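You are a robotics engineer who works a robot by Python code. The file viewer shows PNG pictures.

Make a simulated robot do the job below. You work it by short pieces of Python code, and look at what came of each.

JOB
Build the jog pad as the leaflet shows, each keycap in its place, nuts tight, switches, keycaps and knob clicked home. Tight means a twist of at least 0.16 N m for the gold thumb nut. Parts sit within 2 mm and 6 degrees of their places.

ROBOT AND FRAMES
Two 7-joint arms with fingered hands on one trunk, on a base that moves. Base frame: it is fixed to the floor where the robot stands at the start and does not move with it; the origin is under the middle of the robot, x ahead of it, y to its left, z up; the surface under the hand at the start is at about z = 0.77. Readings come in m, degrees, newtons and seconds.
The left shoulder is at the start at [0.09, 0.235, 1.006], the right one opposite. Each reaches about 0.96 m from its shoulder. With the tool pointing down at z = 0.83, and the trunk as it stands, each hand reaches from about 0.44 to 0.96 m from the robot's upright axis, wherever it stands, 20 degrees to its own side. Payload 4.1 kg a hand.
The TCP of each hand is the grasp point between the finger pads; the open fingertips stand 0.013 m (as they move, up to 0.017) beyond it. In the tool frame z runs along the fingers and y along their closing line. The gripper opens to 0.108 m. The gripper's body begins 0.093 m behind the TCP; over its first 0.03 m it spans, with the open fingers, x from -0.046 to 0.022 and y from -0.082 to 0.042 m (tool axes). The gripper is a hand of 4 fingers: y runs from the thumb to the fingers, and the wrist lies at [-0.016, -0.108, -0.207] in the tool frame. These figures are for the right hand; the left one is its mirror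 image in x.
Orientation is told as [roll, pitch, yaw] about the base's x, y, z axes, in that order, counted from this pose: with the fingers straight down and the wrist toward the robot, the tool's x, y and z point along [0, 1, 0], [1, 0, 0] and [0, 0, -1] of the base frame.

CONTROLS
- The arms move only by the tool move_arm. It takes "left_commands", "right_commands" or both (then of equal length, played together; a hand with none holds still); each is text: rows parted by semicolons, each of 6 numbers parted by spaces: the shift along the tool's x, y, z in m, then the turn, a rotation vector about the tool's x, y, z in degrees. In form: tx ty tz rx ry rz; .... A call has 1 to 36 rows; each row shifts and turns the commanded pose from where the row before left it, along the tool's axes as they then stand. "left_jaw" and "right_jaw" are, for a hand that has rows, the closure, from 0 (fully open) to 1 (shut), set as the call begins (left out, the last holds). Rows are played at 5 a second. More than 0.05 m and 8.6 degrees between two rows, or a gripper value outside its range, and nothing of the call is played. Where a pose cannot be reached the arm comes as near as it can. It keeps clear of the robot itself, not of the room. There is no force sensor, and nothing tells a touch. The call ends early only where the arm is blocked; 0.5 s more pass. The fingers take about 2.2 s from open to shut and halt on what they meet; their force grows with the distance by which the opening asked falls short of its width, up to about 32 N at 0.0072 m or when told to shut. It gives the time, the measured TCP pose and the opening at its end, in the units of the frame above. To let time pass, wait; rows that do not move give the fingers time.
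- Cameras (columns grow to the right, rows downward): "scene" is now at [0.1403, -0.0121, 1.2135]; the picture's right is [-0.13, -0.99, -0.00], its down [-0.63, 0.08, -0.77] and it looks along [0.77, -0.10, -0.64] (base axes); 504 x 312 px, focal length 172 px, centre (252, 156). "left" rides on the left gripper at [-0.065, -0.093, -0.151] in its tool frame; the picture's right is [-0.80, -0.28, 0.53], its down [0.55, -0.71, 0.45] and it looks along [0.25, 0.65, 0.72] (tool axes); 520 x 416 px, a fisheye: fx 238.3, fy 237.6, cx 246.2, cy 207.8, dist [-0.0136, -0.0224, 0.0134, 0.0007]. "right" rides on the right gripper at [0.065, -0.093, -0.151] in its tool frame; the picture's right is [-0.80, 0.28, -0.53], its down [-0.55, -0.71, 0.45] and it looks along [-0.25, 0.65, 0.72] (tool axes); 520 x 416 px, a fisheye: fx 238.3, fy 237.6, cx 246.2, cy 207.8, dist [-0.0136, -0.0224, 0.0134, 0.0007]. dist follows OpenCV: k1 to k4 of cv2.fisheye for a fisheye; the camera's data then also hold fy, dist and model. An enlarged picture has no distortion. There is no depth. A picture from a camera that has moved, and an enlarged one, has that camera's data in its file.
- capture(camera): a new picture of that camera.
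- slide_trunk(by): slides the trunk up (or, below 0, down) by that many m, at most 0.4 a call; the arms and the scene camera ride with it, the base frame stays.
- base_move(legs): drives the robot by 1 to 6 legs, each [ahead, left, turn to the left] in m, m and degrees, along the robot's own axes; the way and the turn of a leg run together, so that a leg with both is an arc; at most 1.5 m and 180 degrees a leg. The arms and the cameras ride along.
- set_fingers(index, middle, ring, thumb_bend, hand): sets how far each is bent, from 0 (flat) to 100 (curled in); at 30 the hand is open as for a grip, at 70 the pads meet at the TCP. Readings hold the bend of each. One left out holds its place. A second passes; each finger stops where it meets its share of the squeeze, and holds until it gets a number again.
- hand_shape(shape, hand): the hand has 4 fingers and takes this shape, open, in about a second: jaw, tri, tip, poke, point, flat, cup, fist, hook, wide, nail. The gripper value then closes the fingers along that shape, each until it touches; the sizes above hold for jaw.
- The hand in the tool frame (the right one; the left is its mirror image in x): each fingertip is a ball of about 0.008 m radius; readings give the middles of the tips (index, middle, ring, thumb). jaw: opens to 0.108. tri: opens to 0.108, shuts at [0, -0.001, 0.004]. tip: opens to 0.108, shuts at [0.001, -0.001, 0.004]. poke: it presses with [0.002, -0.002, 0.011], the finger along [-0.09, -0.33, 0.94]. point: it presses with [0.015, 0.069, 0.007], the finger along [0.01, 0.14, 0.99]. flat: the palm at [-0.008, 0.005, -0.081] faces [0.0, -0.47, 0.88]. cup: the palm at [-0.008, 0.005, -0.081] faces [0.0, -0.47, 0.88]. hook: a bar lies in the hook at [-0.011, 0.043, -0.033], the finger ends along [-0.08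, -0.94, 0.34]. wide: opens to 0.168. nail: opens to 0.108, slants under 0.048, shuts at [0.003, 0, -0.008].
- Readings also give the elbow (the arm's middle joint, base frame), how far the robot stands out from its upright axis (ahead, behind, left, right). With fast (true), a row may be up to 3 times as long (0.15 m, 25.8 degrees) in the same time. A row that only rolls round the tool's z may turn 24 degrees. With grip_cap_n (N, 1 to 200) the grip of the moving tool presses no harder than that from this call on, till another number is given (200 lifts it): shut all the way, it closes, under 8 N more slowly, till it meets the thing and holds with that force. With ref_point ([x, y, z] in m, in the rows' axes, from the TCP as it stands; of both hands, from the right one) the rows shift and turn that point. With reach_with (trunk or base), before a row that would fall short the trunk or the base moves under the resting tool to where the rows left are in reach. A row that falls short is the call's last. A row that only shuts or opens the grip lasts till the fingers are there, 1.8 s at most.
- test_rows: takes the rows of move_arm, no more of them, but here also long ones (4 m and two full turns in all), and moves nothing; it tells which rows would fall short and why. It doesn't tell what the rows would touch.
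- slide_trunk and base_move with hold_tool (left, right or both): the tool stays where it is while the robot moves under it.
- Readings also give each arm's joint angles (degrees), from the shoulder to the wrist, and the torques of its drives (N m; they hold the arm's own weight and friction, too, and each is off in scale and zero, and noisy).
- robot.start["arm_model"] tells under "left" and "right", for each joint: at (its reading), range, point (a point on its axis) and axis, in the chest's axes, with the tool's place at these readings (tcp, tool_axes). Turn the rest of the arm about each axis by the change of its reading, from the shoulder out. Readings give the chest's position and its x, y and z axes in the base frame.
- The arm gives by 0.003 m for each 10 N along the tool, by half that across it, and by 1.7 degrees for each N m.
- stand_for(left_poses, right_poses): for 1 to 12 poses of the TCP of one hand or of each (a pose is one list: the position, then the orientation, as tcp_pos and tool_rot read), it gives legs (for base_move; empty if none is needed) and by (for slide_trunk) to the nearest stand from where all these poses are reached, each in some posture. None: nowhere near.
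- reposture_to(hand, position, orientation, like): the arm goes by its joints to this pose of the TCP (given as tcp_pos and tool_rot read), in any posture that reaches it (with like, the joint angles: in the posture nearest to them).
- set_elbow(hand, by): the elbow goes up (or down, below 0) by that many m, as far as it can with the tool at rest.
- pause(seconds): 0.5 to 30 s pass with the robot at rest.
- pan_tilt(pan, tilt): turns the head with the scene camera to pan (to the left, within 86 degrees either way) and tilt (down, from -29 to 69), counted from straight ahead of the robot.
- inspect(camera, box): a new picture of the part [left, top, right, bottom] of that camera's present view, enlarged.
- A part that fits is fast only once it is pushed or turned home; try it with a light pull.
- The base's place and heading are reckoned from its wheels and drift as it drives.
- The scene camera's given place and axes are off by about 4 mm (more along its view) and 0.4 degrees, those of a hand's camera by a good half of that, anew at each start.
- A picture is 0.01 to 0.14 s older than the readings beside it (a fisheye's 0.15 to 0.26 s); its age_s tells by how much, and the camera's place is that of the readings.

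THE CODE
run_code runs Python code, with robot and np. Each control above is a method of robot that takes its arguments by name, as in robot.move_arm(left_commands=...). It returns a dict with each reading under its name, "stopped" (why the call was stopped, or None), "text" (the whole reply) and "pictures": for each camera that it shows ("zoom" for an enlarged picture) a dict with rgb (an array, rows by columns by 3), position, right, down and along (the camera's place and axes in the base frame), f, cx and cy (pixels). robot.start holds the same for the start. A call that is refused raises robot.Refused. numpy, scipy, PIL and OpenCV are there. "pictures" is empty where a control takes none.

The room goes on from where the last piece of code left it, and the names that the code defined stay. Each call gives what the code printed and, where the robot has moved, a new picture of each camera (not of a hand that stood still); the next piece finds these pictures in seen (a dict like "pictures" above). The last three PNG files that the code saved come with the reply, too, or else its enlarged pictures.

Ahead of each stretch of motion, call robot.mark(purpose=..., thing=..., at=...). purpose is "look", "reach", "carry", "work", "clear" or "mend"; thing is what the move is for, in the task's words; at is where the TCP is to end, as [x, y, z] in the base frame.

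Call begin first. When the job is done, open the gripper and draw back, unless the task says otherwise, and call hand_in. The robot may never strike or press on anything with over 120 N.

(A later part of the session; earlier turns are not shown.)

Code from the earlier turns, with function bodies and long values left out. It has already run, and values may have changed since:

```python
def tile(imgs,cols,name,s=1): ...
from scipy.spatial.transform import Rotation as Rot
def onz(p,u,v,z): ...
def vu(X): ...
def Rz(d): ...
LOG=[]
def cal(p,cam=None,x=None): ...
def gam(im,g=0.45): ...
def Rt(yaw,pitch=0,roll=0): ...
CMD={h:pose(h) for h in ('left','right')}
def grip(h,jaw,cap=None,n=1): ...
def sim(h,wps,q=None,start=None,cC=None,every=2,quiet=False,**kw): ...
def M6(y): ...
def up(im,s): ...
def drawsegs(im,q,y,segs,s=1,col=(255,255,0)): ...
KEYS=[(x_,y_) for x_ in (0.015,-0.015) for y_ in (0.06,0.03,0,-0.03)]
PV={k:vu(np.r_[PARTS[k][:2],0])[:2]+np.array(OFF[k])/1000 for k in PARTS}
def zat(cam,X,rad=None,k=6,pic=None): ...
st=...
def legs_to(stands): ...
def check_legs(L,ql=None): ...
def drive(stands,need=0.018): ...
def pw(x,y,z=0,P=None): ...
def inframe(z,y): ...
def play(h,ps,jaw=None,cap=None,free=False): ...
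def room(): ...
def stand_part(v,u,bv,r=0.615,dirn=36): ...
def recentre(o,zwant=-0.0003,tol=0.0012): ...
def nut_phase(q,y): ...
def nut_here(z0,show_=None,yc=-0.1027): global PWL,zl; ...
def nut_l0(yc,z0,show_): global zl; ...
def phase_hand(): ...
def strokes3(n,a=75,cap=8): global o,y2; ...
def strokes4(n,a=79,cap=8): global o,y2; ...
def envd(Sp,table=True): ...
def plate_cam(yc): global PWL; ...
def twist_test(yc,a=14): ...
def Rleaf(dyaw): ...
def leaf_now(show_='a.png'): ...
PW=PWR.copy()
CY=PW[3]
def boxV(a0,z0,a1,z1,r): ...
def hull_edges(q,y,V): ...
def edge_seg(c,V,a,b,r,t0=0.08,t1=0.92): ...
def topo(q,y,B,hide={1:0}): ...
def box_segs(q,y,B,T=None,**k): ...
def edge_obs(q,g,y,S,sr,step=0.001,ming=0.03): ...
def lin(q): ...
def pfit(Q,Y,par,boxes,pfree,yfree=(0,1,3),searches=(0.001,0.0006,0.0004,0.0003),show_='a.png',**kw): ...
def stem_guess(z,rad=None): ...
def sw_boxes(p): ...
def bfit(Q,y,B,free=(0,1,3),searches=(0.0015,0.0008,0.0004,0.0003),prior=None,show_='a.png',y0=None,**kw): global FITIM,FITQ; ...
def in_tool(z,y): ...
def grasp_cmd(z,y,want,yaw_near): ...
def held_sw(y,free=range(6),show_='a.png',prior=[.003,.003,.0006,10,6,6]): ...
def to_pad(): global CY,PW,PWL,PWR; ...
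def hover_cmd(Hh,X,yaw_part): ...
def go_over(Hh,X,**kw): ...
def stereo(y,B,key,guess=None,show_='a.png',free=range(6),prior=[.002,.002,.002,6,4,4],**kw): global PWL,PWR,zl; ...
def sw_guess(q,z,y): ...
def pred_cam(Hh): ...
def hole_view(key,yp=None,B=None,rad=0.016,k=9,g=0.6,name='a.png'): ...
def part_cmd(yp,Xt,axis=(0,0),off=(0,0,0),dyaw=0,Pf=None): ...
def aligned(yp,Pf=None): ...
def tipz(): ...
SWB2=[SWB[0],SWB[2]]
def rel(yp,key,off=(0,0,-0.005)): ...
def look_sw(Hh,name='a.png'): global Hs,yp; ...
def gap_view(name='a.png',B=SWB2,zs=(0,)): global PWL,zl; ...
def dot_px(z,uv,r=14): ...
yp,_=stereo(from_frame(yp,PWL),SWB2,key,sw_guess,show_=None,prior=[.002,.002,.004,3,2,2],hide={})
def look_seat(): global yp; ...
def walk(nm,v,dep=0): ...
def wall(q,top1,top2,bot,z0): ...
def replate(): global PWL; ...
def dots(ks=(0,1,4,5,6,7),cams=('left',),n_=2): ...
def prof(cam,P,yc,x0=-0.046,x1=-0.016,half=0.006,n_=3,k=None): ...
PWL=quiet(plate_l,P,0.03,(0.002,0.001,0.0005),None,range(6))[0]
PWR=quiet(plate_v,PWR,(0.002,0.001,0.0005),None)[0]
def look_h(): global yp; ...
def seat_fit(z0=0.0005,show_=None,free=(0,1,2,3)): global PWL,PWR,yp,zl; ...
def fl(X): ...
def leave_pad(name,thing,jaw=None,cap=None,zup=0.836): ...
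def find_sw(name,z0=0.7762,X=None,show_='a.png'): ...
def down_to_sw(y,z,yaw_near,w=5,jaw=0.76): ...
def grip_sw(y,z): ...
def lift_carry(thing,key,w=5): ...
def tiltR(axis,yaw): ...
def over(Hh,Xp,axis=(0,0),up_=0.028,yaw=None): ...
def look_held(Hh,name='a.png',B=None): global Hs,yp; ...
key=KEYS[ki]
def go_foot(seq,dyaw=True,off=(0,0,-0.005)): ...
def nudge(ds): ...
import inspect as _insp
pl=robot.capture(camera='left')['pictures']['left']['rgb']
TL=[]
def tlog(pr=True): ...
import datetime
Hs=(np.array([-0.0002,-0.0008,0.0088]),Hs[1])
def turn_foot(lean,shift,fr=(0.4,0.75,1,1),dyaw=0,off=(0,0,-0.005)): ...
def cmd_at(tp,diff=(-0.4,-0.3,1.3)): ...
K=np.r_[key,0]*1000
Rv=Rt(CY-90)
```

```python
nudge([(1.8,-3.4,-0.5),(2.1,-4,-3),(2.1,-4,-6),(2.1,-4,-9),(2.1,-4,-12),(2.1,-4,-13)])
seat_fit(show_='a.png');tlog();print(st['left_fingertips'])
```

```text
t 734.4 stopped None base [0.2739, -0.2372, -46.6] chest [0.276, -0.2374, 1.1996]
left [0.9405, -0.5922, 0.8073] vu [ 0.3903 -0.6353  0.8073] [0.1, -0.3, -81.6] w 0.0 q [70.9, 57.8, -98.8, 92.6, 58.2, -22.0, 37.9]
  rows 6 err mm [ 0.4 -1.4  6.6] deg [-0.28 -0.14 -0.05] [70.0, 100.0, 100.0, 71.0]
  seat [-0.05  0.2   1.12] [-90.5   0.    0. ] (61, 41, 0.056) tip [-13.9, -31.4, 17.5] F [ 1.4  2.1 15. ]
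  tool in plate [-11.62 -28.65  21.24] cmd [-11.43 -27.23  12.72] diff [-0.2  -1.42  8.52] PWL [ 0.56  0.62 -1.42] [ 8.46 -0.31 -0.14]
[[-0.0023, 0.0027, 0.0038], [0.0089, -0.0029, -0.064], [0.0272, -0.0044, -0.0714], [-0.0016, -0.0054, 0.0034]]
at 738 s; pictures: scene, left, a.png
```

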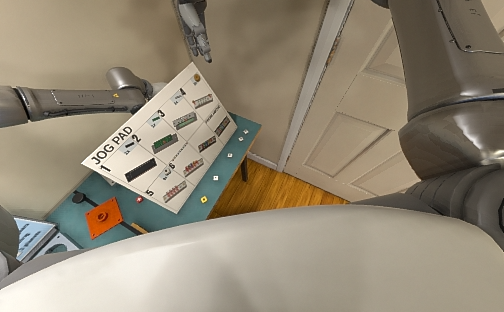

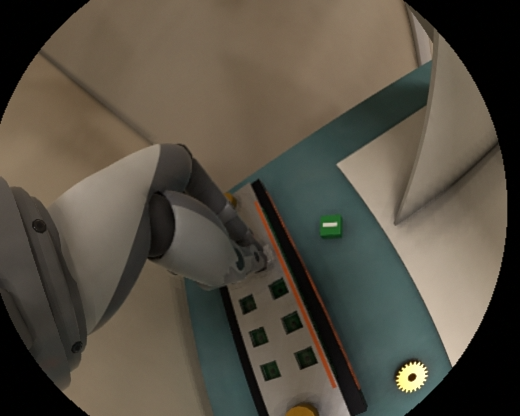

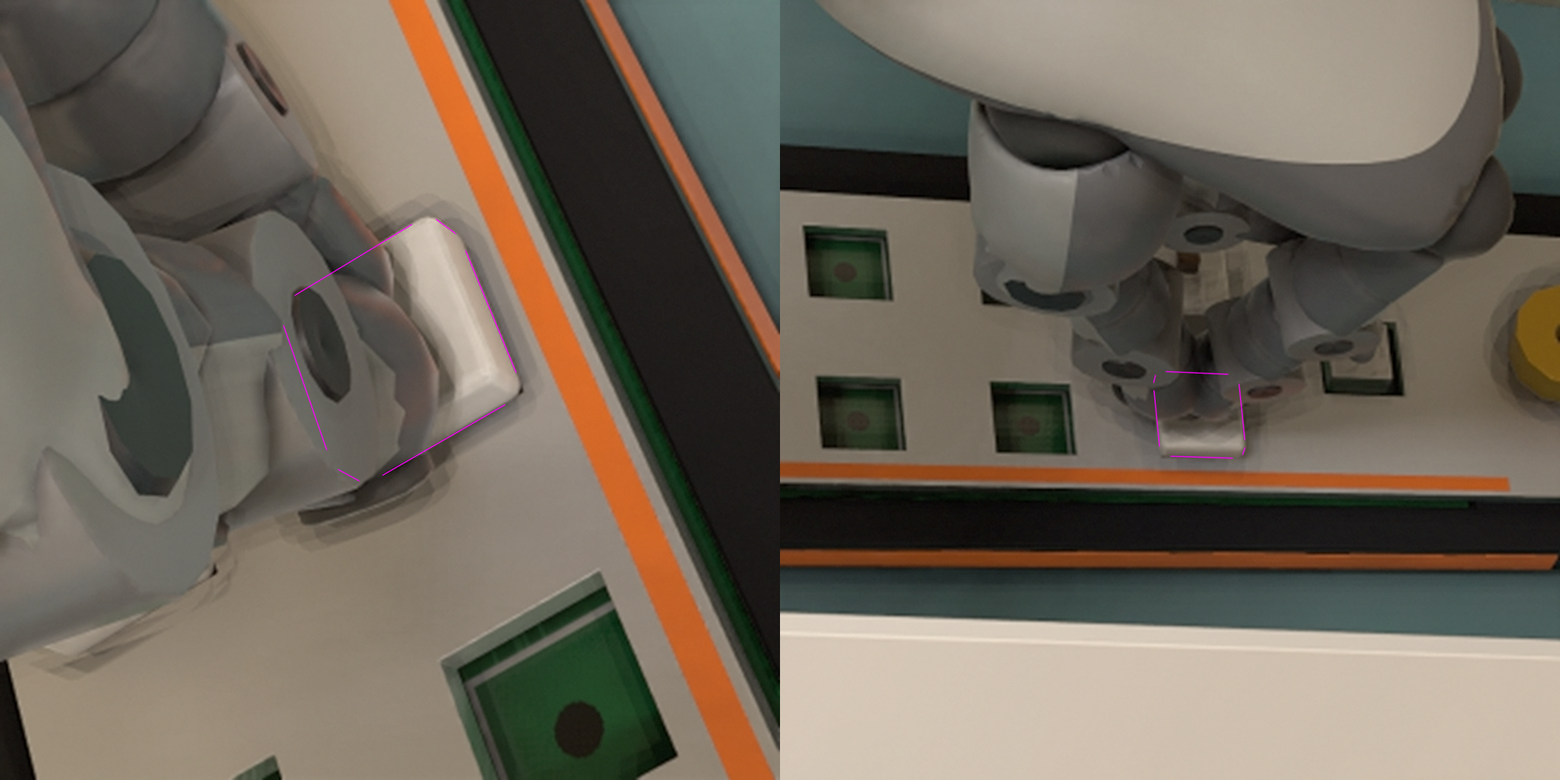

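```python
nudge([(-0.4,0.5,-3),(-0.6,0.8,-6)])
seat_fit(show_='a.png');tlog();print(st['left_fingertips'])
```

```text
t 741.1 stopped None base [0.2739, -0.2372, -46.6] chest [0.2749, -0.2356, 1.1988]
left [0.9403, -0.5927, 0.8068] vu [ 0.39   -0.6358  0.8068] [0.2, -0.7, -81.5] w 0.0 q [70.6, 57.6, -98.6, 92.2, 57.9, -21.7, 37.9]
  rows 2 err mm [ 0.9 -2.6 12.1] deg [-0.66 -0.3   0.05] [70.0, 100.0, 100.0, 71.0]
  seat [-0.06  0.05  1.04] [-90.7   0.    0. ] (60, 42, 0.053) tip [-14.1, -32.2, 17.0] F [ 0.4  0.8 24.4]
  tool in plate [-11.77 -29.48  20.76] cmd [-11.99 -26.44   6.71] diff [ 0.23 -3.04 14.05] PWL [ 0.73 -1.15 -0.5 ] [ 8.49 -0.31 -0.08]
[[-0.0023, 0.0027, 0.0038], [0.0089, -0.0029, -0.064], [0.0272, -0.0044, -0.0714], [-0.0012, -0.0054, 0.0031]]
at 745 s; pictures: scene, a.png
```

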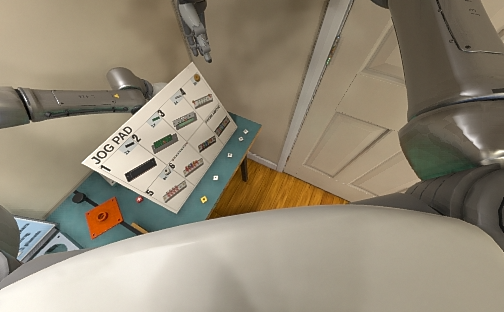

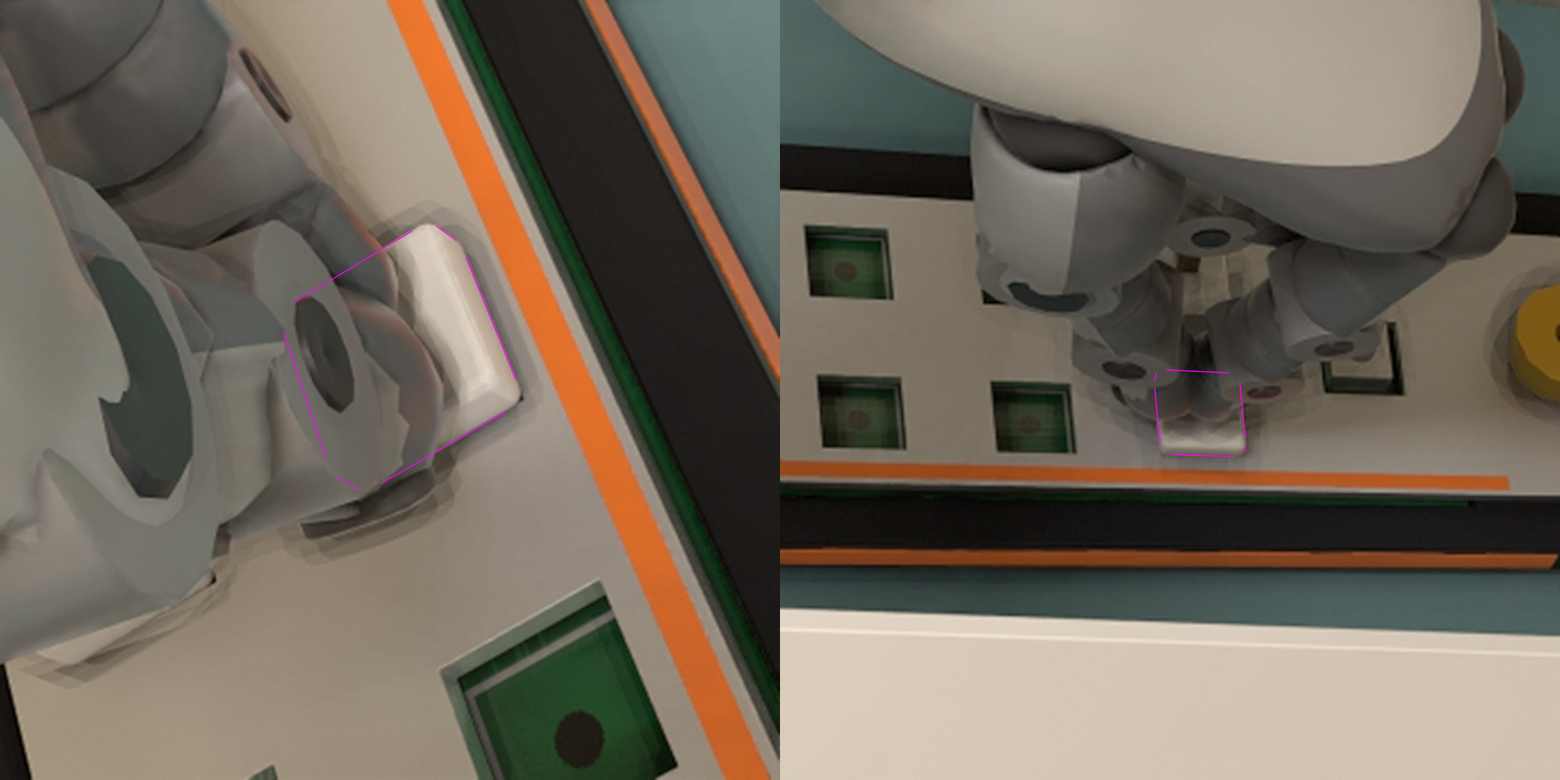

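```python
ims=[]
for k in (7,3):
    z=zat('left',pw(KEYS[k][0]-0.006,KEYS[k][1]+0.006,0.001,PWL),k=9);q=inframe(z,PWL);a=up(gam(z['rgb'],0.6),4);
    for zz,col in ((0,(255,0,255)),(0.001,(0,255,255))):
        b=a.copy();y_=np.array([*KEYS[k],zz,-90,0,0]);drawsegs(b,q,y_,box_segs(q,y_,SWB2[:1],hide={}),4,col);c=np.array(b.shape[:2])//2
        ims.append(b[c[0]-450:c[0]+350,c[1]-500:c[1]+300])
tile(ims,2,'a.png',0.9)
```

```text
at 747 s; pictures: a.png
```

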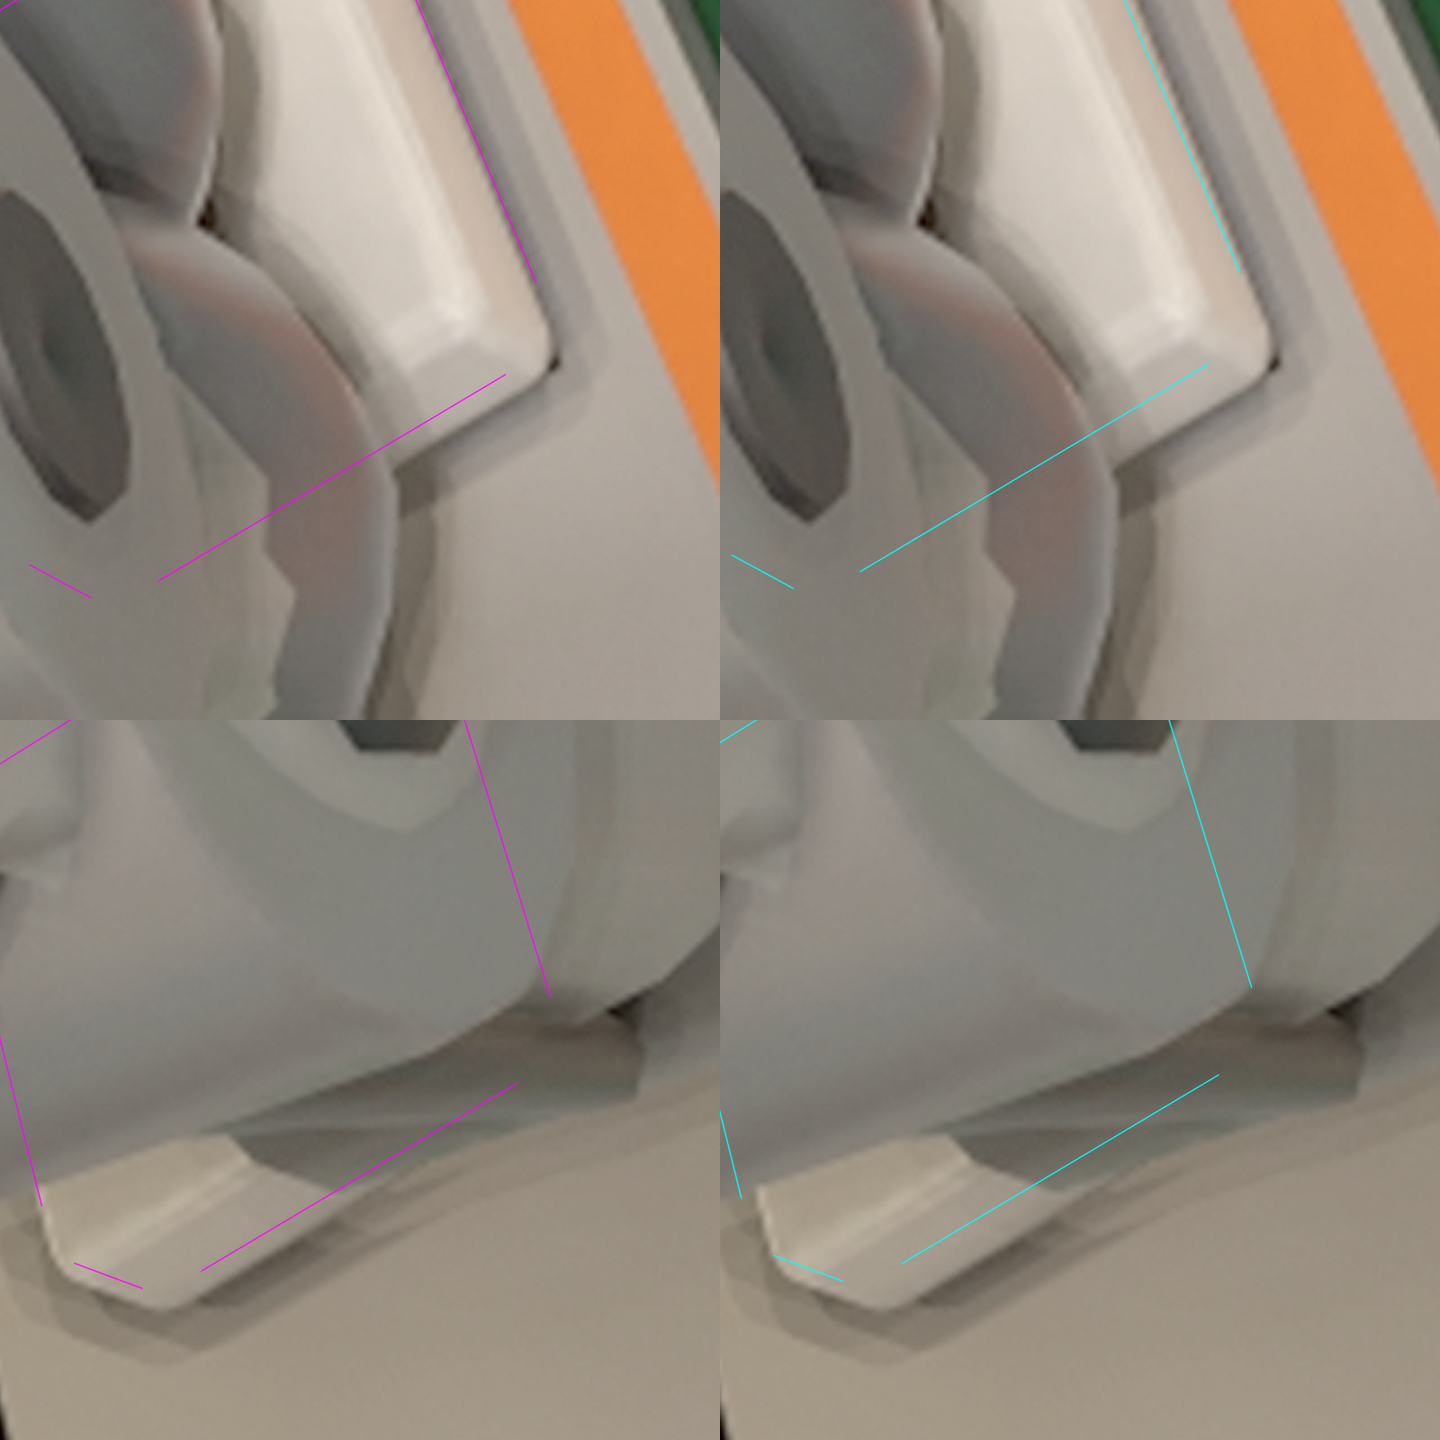

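```python
nudge([(0.3,-0.5,6),(0.6,-1,13),(0.6,-1,19),(0.6,-1,25)])
seat_fit(show_='a.png');tlog();print(st['left_fingertips'],PWR)
```

```text
t 750.7 stopped None base [0.2739, -0.2372, -46.6] chest [0.2785, -0.237, 1.1981]
left [0.9403, -0.5899, 0.8199] vu [ 0.3903 -0.633   0.8199] [0.0, 0.1, -81.4] w 0.0 q [73.3, 59.0, -100.3, 94.4, 59.5, -22.3, 38.2]
  rows 4 err mm [0.3 1.1 0.2] deg [0.1  0.01 0.15] [70.0, 97.0, 99.0, 70.0]
  seat [0.11 0.08 0.34] [-90.3   0.    0. ] (75, 50, 0.064) tip [-12.8, -32.8, 28.2] F [0.4 2.  2. ]
  tool in plate [-10.49 -28.03  32.11] cmd [-11.53 -27.41  31.72] diff [ 1.04 -0.62  0.39] PWL [ 0.16  0.78 -0.49] [ 7.98 -0.54 -0.78]
[[-0.0023, 0.0048, 0.0038], [0.0098, -0.0038, -0.0573], [0.0272, -0.0071, -0.0649], [-0.0011, -0.0056, 0.0036]] [ 0.9467 -0.563   0.7874  8.4747  0.      0.    ]
at 755 s; pictures: scene, left, a.png
```

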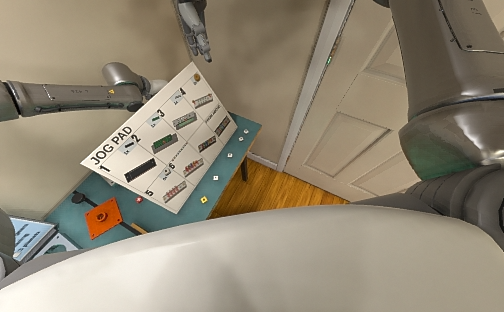

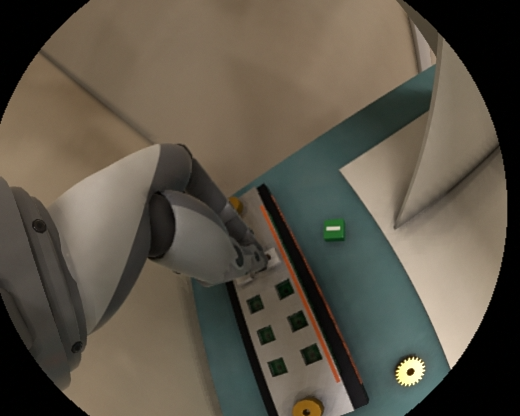

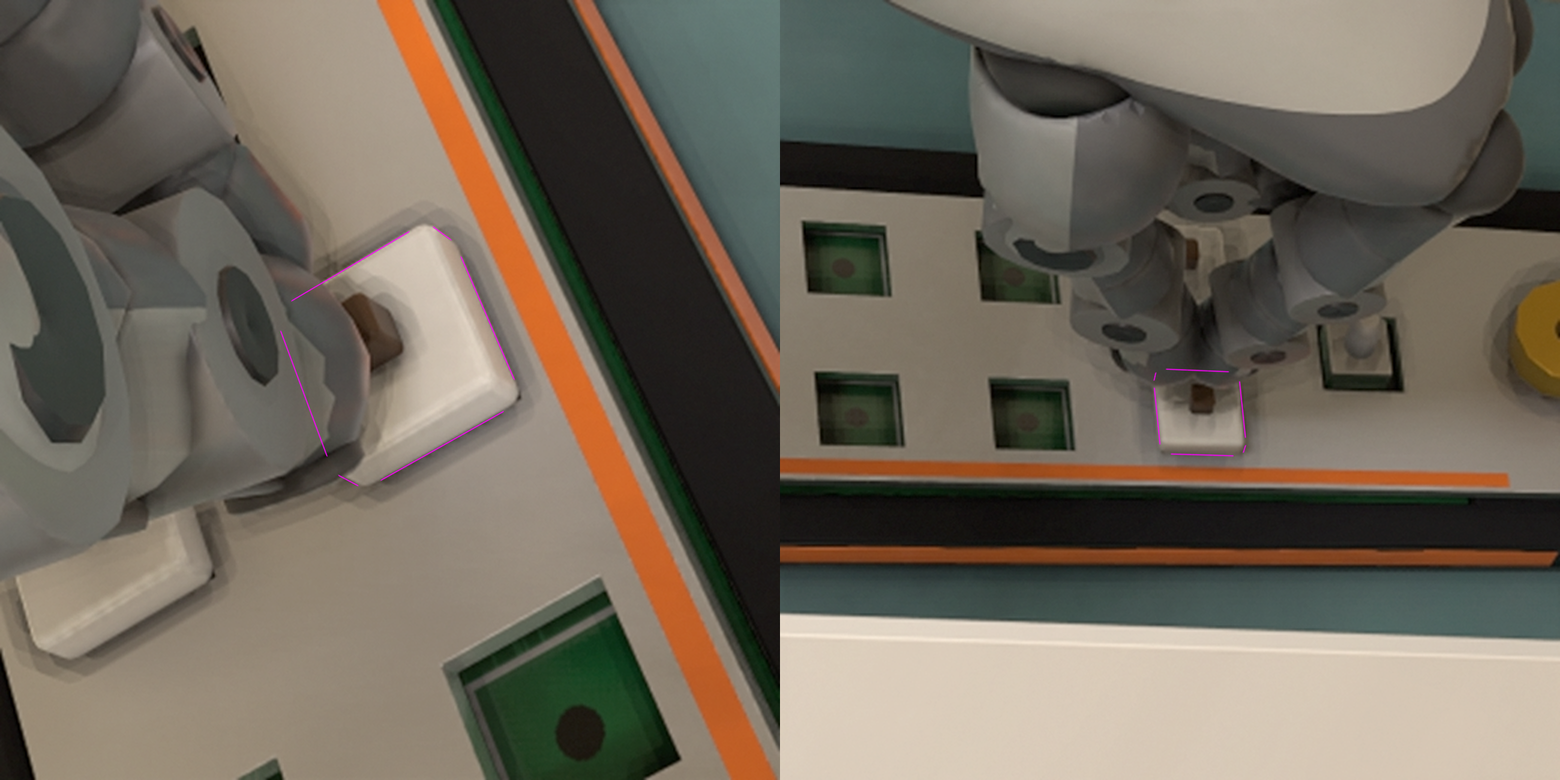

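```python
FILLED=[3,7]
seat_fit(show_=None);print(PWL)
ims=[]
for k in (7,3):
    z=zat('left',pw(KEYS[k][0]-0.003,KEYS[k][1]+0.003,0.001,PWL),k=9);q=inframe(z,PWL);a=up(gam(z['rgb'],0.6),4);
    for zz,col in ((0,(255,0,255)),(0.0014,(0,255,255))):
        b=a.copy();y_=np.array([*KEYS[k],zz,-90,0,0]);drawsegs(b,q,y_,box_segs(q,y_,SWB2[:1],hide={}),4,col);c=np.array(b.shape[:2])//2
        ims.append(b[c[0]-450:c[0]+350,c[1]-500:c[1]+300])
tile(ims,2,'a.png',0.9)
```

```text
seat [-0.    0.04  0.73] [-90.8   0.    0. ] (76, 52, 0.032) tip [-13.1, -32.2, 29.2] F [0.4 2.  2. ]
[ 0.9476 -0.5615  0.7869  8.3773 -0.4029 -0.0801]
at 762 s; pictures: a.png
```

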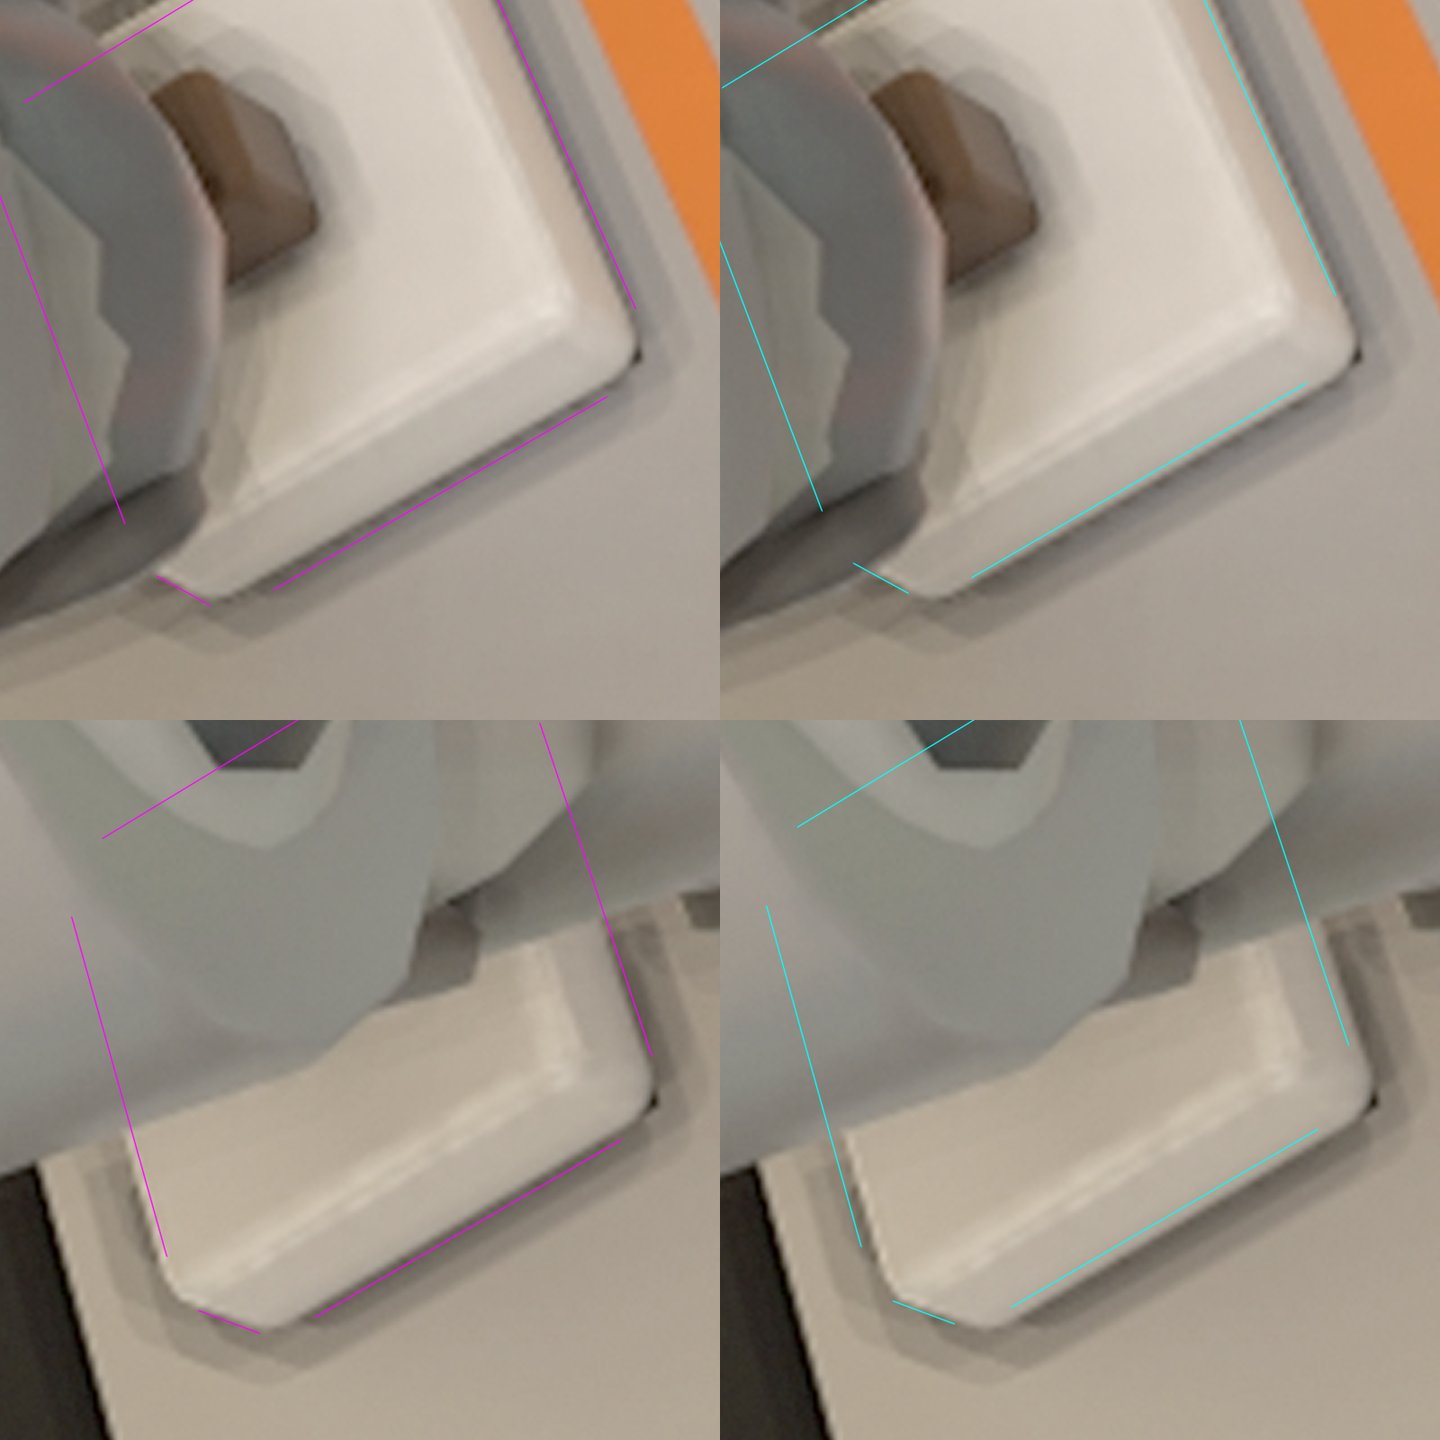

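```python
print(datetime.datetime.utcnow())
leave_pad('s1','switch',0.76,6)
drive([stand_part(*PV['s1'],-0.285)])
ys,z=find_sw('s1')
pl=robot.capture(camera='left')['pictures']['left']['rgb'];tile([pl],1,'b.png',2)
```

```text
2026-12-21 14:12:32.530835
rows 9 worst (0.036, 'leaf', 2, 8) end [  75   94 -111  129   60  -15   19] 
t 764.5 stopped None base [0.2738, -0.2372, -46.6] chest [0.2774, -0.2363, 1.1926]
left [0.878, -0.3505, 0.8754] vu [ 0.3527 -0.3885  0.8754] [-0.2, 0.2, -92.4] w 0.0262 q [76.3, 94.9, -111.0, 129.4, 62.5, -15.6, 17.5]
  rows 9 err mm [-0.4 -0.2  0.4] deg [0.21 0.19 0.2 ] [60.0, 93.0, 95.0, 61.0]
(0.037, 'leaf')
base clearance {'left': (0.013, 'chart', 0, 0.4), 'right': (0.064, 'leaf', 0, 0.3)}
Traceback (most recent call last):
  File "code342", line 3, in <module>
    drive([stand_part(*PV['s1'],-0.285)])
    ~~~~~^^^^^^^^^^^^^^^^^^^^^^^^^^^^^^^^
  File "code148", line 18, in drive
    if check_legs(L)<need: raise RuntimeError('too near')
                           ^^^^^^^^^^^^^^^^^^^^^^^^^^^^^^
RuntimeError: too near
at 765 s; pictures: scene, left
```

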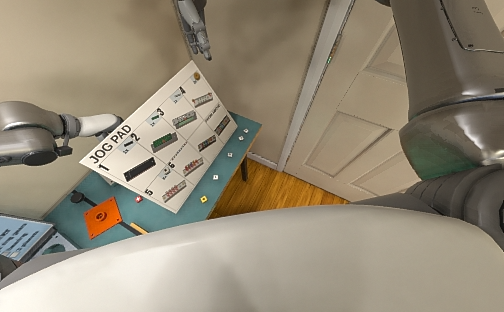

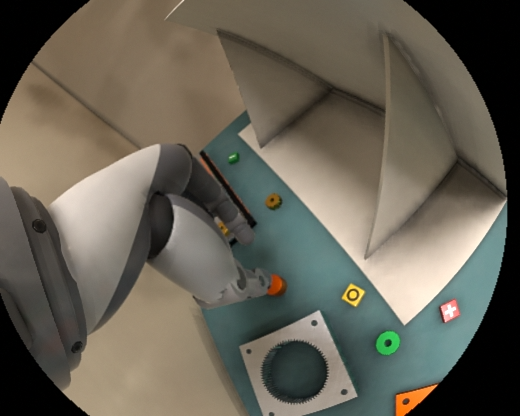

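```python
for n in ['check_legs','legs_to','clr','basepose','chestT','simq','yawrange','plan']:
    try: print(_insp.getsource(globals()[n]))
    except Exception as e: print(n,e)
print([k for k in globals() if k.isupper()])
print(stand_part(*PV['s1'],-0.285),stand_part(*PV['s3'],-0.285),st['left_elbow'] if 'left_elbow' in st else [k for k in st])
```

```text
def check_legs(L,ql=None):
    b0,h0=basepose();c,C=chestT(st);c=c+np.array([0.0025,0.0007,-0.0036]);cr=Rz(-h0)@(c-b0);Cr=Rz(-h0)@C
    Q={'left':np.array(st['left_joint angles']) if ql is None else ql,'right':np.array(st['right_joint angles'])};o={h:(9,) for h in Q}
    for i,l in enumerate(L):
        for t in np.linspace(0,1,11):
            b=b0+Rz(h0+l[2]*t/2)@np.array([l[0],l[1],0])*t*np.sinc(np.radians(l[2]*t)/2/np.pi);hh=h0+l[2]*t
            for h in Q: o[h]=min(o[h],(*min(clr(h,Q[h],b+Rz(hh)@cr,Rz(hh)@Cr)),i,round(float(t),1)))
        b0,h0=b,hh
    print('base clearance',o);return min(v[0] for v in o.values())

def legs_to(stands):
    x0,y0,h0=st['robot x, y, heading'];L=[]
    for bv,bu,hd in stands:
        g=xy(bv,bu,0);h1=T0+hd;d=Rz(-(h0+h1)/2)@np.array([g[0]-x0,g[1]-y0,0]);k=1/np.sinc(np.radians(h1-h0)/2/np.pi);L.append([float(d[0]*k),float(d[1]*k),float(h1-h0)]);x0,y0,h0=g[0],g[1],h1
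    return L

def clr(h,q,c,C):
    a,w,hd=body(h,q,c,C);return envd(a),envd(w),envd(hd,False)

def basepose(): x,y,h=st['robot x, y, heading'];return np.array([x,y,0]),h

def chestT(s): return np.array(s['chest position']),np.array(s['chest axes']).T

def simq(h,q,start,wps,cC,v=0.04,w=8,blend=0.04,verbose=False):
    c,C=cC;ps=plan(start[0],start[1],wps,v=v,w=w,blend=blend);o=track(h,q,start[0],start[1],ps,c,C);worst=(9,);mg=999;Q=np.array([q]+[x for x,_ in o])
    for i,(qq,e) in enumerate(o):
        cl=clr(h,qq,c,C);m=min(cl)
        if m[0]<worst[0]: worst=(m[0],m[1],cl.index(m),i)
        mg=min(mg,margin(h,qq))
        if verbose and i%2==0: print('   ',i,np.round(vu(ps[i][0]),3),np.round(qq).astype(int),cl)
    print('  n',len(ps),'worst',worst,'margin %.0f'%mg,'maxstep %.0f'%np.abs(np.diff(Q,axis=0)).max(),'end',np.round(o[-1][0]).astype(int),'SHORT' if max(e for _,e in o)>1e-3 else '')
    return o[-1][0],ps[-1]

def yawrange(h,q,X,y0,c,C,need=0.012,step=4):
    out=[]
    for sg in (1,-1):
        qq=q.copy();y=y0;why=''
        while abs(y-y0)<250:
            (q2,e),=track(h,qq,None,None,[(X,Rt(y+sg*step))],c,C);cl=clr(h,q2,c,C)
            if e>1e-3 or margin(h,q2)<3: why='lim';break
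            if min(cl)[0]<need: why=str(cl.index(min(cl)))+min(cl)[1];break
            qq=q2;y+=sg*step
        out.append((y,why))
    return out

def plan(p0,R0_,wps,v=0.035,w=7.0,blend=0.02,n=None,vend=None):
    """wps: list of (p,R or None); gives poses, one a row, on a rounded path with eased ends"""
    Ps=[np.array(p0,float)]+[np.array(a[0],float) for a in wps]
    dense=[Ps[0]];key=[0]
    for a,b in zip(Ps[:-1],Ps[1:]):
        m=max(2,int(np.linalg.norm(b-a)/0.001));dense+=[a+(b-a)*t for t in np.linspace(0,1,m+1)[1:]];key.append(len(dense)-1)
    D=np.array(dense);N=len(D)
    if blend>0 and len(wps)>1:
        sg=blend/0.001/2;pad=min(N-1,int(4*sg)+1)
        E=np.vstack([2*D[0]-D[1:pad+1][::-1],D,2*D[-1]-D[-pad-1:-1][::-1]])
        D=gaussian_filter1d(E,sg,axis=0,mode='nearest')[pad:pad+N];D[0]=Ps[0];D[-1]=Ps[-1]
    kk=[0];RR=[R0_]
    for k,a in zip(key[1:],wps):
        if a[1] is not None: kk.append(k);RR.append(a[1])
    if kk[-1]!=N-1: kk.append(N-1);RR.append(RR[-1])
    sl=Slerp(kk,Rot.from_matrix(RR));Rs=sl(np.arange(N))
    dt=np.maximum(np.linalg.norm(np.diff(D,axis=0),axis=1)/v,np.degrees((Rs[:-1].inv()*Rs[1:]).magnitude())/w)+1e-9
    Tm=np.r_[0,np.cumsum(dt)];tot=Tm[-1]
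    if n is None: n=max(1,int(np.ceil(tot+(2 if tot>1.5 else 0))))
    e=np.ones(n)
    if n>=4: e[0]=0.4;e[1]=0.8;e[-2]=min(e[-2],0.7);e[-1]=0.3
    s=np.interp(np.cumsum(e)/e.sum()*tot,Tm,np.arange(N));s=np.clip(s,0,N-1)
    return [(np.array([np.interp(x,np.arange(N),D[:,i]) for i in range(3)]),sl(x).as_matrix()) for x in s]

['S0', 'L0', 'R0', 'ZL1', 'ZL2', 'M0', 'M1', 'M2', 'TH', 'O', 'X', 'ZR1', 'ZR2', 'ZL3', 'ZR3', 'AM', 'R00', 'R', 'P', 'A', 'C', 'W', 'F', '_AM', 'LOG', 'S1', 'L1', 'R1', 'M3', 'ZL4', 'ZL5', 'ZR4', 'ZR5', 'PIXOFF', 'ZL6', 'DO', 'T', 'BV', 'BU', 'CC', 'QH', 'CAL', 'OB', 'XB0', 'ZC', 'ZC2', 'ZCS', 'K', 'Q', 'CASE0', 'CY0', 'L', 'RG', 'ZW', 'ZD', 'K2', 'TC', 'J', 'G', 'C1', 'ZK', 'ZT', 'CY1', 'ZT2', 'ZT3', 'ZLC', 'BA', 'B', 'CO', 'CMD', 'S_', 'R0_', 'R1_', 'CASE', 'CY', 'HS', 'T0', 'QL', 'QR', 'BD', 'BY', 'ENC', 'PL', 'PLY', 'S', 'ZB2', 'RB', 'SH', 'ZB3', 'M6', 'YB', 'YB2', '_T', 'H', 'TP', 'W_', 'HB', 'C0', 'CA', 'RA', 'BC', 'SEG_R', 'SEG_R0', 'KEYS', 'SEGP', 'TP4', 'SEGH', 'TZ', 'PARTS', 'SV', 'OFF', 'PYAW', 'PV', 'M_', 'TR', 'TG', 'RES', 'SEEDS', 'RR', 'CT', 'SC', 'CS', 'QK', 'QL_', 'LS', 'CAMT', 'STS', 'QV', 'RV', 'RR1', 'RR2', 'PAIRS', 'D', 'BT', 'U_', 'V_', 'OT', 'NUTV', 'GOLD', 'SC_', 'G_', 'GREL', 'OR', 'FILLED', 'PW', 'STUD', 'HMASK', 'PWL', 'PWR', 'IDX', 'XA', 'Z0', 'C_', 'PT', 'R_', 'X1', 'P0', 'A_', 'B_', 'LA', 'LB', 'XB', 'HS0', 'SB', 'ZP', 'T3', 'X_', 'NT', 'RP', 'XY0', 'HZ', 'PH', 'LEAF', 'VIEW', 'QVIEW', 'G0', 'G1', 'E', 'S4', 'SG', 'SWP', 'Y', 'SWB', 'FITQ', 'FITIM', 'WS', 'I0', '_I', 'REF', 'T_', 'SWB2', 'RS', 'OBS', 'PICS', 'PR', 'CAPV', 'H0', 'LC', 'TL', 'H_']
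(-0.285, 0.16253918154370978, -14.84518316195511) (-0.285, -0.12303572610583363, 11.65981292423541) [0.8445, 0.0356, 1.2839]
at 765 s; pictures: none, as the robot has not moved
```

```python
for bv in (-0.285,-0.24,-0.2):
  for dirn in (36,):
    s=stand_part(*PV['s1'],bv);print(bv,np.round(s,3));check_legs(legs_to([s]))
    for mid in [(-0.27,-0.05,-30),(-0.29,-0.08,-30),(-0.3,-0.02,-30),(-0.27,-0.1,-20)]:
        print('   via',mid,end=' ');check_legs(legs_to([mid,s]))
```

```text
-0.285 [ -0.285   0.163 -14.845]
base clearance {'left': (0.013, 'chart', 0, 0.4), 'right': (0.064, 'leaf', 0, 0.3)}
   via (-0.27, -0.05, -30) base clearance {'left': (0.037, 'leaf', 0, 0.0), 'right': (0.064, 'leaf', 0, 0.6)}
   via (-0.29, -0.08, -30) base clearance {'left': (0.037, 'leaf', 0, 0.0), 'right': (0.064, 'leaf', 0, 0.9)}
   via (-0.3, -0.02, -30) base clearance {'left': (0.037, 'leaf', 0, 0.0), 'right': (0.065, 'leaf', 0, 0.9)}
   via (-0.27, -0.1, -20) base clearance {'left': (0.037, 'leaf', 0, 0.0), 'right': (0.064, 'leaf', 0, 0.4)}
-0.24 [-0.24   0.07  -5.254]
base clearance {'left': (-0.005, 'chart', 0, 0.4), 'right': (0.064, 'leaf', 0, 0.2)}
   via (-0.27, -0.05, -30) base clearance {'left': (0.037, 'leaf', 0, 0.0), 'right': (0.064, 'leaf', 0, 0.6)}
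   via (-0.29, -0.08, -30) base clearance {'left': (0.037, 'leaf', 0, 0.0), 'right': (0.064, 'leaf', 0, 0.9)}
   via (-0.3, -0.02, -30) base clearance {'left': (0.037, 'leaf', 0, 0.0), 'right': (0.065, 'leaf', 0, 0.9)}
   via (-0.27, -0.1, -20) base clearance {'left': (0.037, 'leaf', 0, 0.0), 'right': (0.064, 'leaf', 0, 0.4)}
-0.2 [-0.2    0.011  1.402]
base clearance {'left': (-0.011, 'chart', 0, 0.5), 'right': (0.044, 'back', 0, 0.8)}
   via (-0.27, -0.05, -30) base clearance {'left': (0.037, 'leaf', 0, 0.0), 'right': (0.054, 'back', 1, 1.0)}
   via (-0.29, -0.08, -30) base clearance {'left': (0.037, 'leaf', 0, 0.0), 'right': (0.054, 'back', 1, 1.0)}
   via (-0.3, -0.02, -30) base clearance {'left': (0.037, 'leaf', 0, 0.0), 'right': (0.054, 'back', 1, 1.0)}
   via (-0.27, -0.1, -20) base clearance {'left': (0.037, 'leaf', 0, 0.0), 'right': (0.054, 'back', 1, 1.0)}
at 765 s; pictures: none, as the robot has not moved
```

```python
for bv in (-0.295,-0.305,-0.315):
    s=stand_part(*PV['s1'],bv);print(bv,np.round(s,3))
    if check_legs(legs_to([s]))>=0.022: break
drive([s])
ys,z=find_sw('s1')
pl=robot.capture(camera='left')['pictures']['left']['rgb'];tile([pl],1,'b.png',2)
```

```text
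-0.295 [ -0.295   0.19  -17.599]
base clearance {'left': (0.018, 'chart', 0, 0.4), 'right': (0.064, 'leaf', 0, 0.3)}
-0.305 [ -0.305   0.223 -20.825]
base clearance {'left': (0.024, 'chart', 0, 0.4), 'right': (0.064, 'leaf', 0, 0.4)}
base clearance {'left': (0.024, 'chart', 0, 0.4), 'right': (0.064, 'leaf', 0, 0.4)}
t 767.3 stopped None base [0.1584, 0.1863, -14.3] chest [0.1647, 0.1903, 1.1932]
left [0.7344, 0.4112, 0.8749] vu [0.2875 0.3839 0.8749] [-0.2, 0.3, -60.5] w 0.0262 q [76.4, 94.7, -111.0, 129.3, 62.6, -15.7, 17.5]
bfit [0.7272 0.4188 0.7762 1.5409 0.     0.    ] (76, 65, 0.041)
  vu [0.2812 0.3922 0.7762] table yaw -4.3
at 767 s; pictures: scene, right, left, a.png, b.png
```

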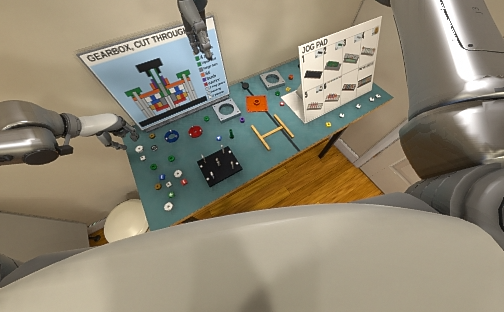

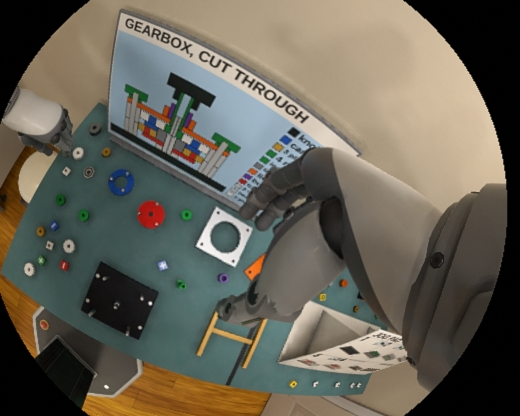

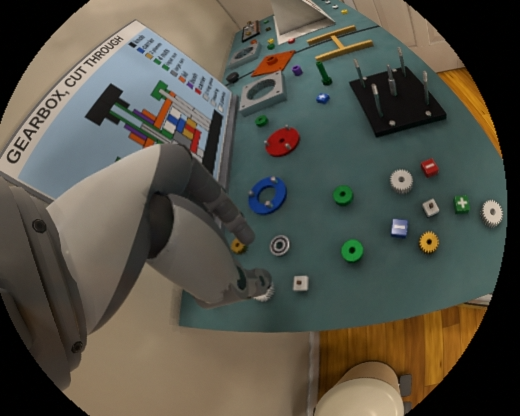

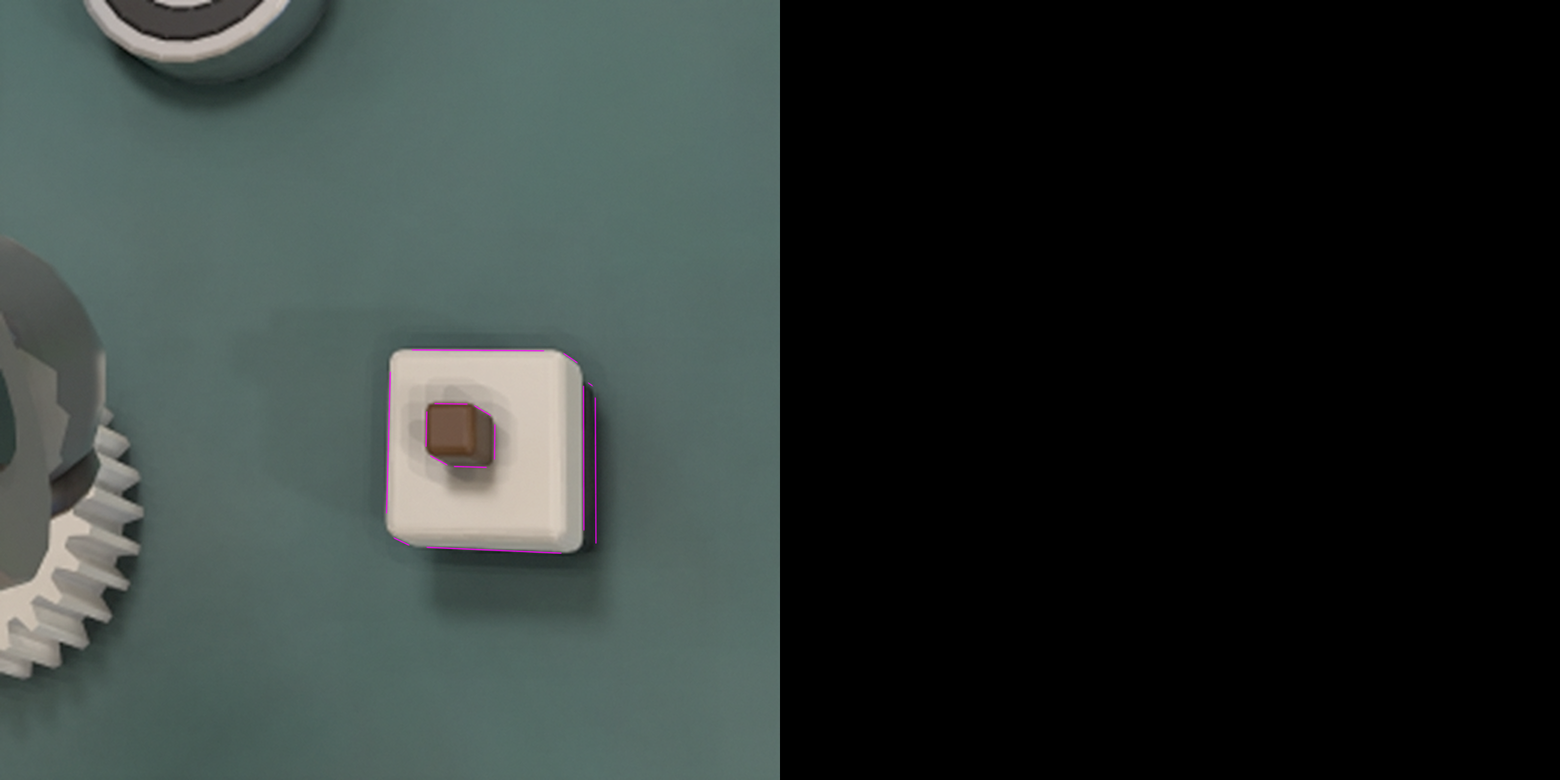

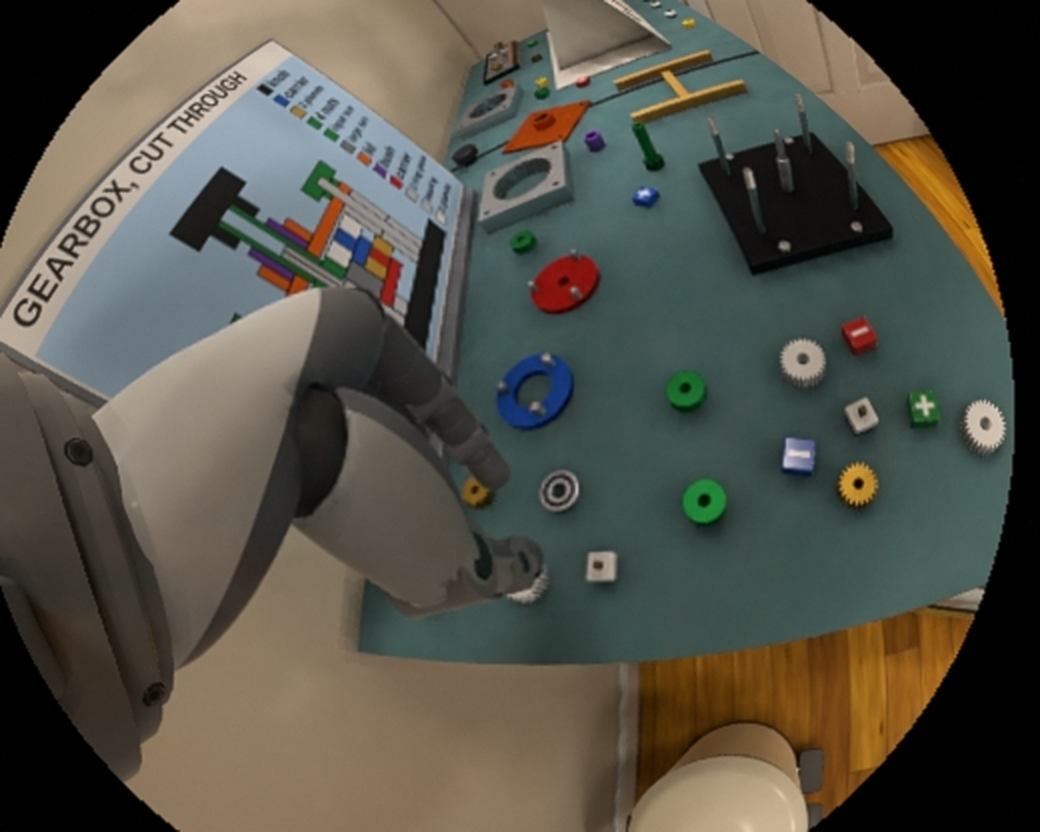

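```python
pic=cal(robot.capture(camera='left')['pictures']['left'],'left')
for n,uv in (('bearing',(280,245.5)),('gear',(263,291)),('green',(352,250))): print(n,np.round(vu(onz(pic,*uv,0.778))-vu(ys[:3]),3))
WS=[0,-0.003,0.0105]
tg=grasp_cmd(z,ys,WS,-88);q_,_=sim('left',[(tg[0]+[0,0,0.035],tg[1]),(tg[0],tg[1])],v=0.025,w=5,blend=0.02,every=3)
```

```text
bearing [ 0.026 -0.05   0.002]
gear [0.047 0.005 0.002]
green [-0.059 -0.029  0.002]
0 [0.287 0.384 0.872] [  78   94 -112  129   66  -16   13] ((0.22, 'table'), (0.196, 'chart'), (0.104, 'chart')) 
3 [0.284 0.386 0.849] [  84   90 -116  124  101  -16  -27] ((0.224, 'table'), (0.177, 'back'), (0.108, 'chart')) 
6 [0.281 0.387 0.825] [  75   87 -104  118  122  -25  -57] ((0.186, 'chart'), (0.153, 'back'), (0.114, 'chart')) 
9 [0.28  0.387 0.787] [  70   83 -103  114  124  -24  -62] ((0.173, 'chart'), (0.133, 'table'), (0.108, 'chart')) 
rows 10 worst (0.104, 'chart', 2, 0) end [  70   83 -103  114  124  -24  -62]
at 767 s; pictures: none, as the robot has not moved
```

```python
ys,z=down_to_sw(ys,z,-88,w=4);print(room())
```

```text
t 769.9 stopped None base [0.1585, 0.1862, -14.4] chest [0.1643, 0.1921, 1.1929]
left [0.7267, 0.4153, 0.7963] vu [0.2803 0.3888 0.7963] [0.2, -0.2, -88.6] w 0.0262 q [70.5, 84.4, -102.8, 114.6, 123.5, -24.6, -62.1]
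  rows 12 err mm [-0.2  1.4  0.4] deg [-0.2  -0.2  -0.01] [60.0, 93.0, 95.0, 61.0]
bfit [0.7256 0.4201 0.7762 1.7079 0.     0.    ] (69, 66, 0.021)
  in tool [ 0.2 -4.6 20.8] 0.29148366242947077 0.0262
(0.109, 'chart')
at 770 s; pictures: scene, left, a.png
```

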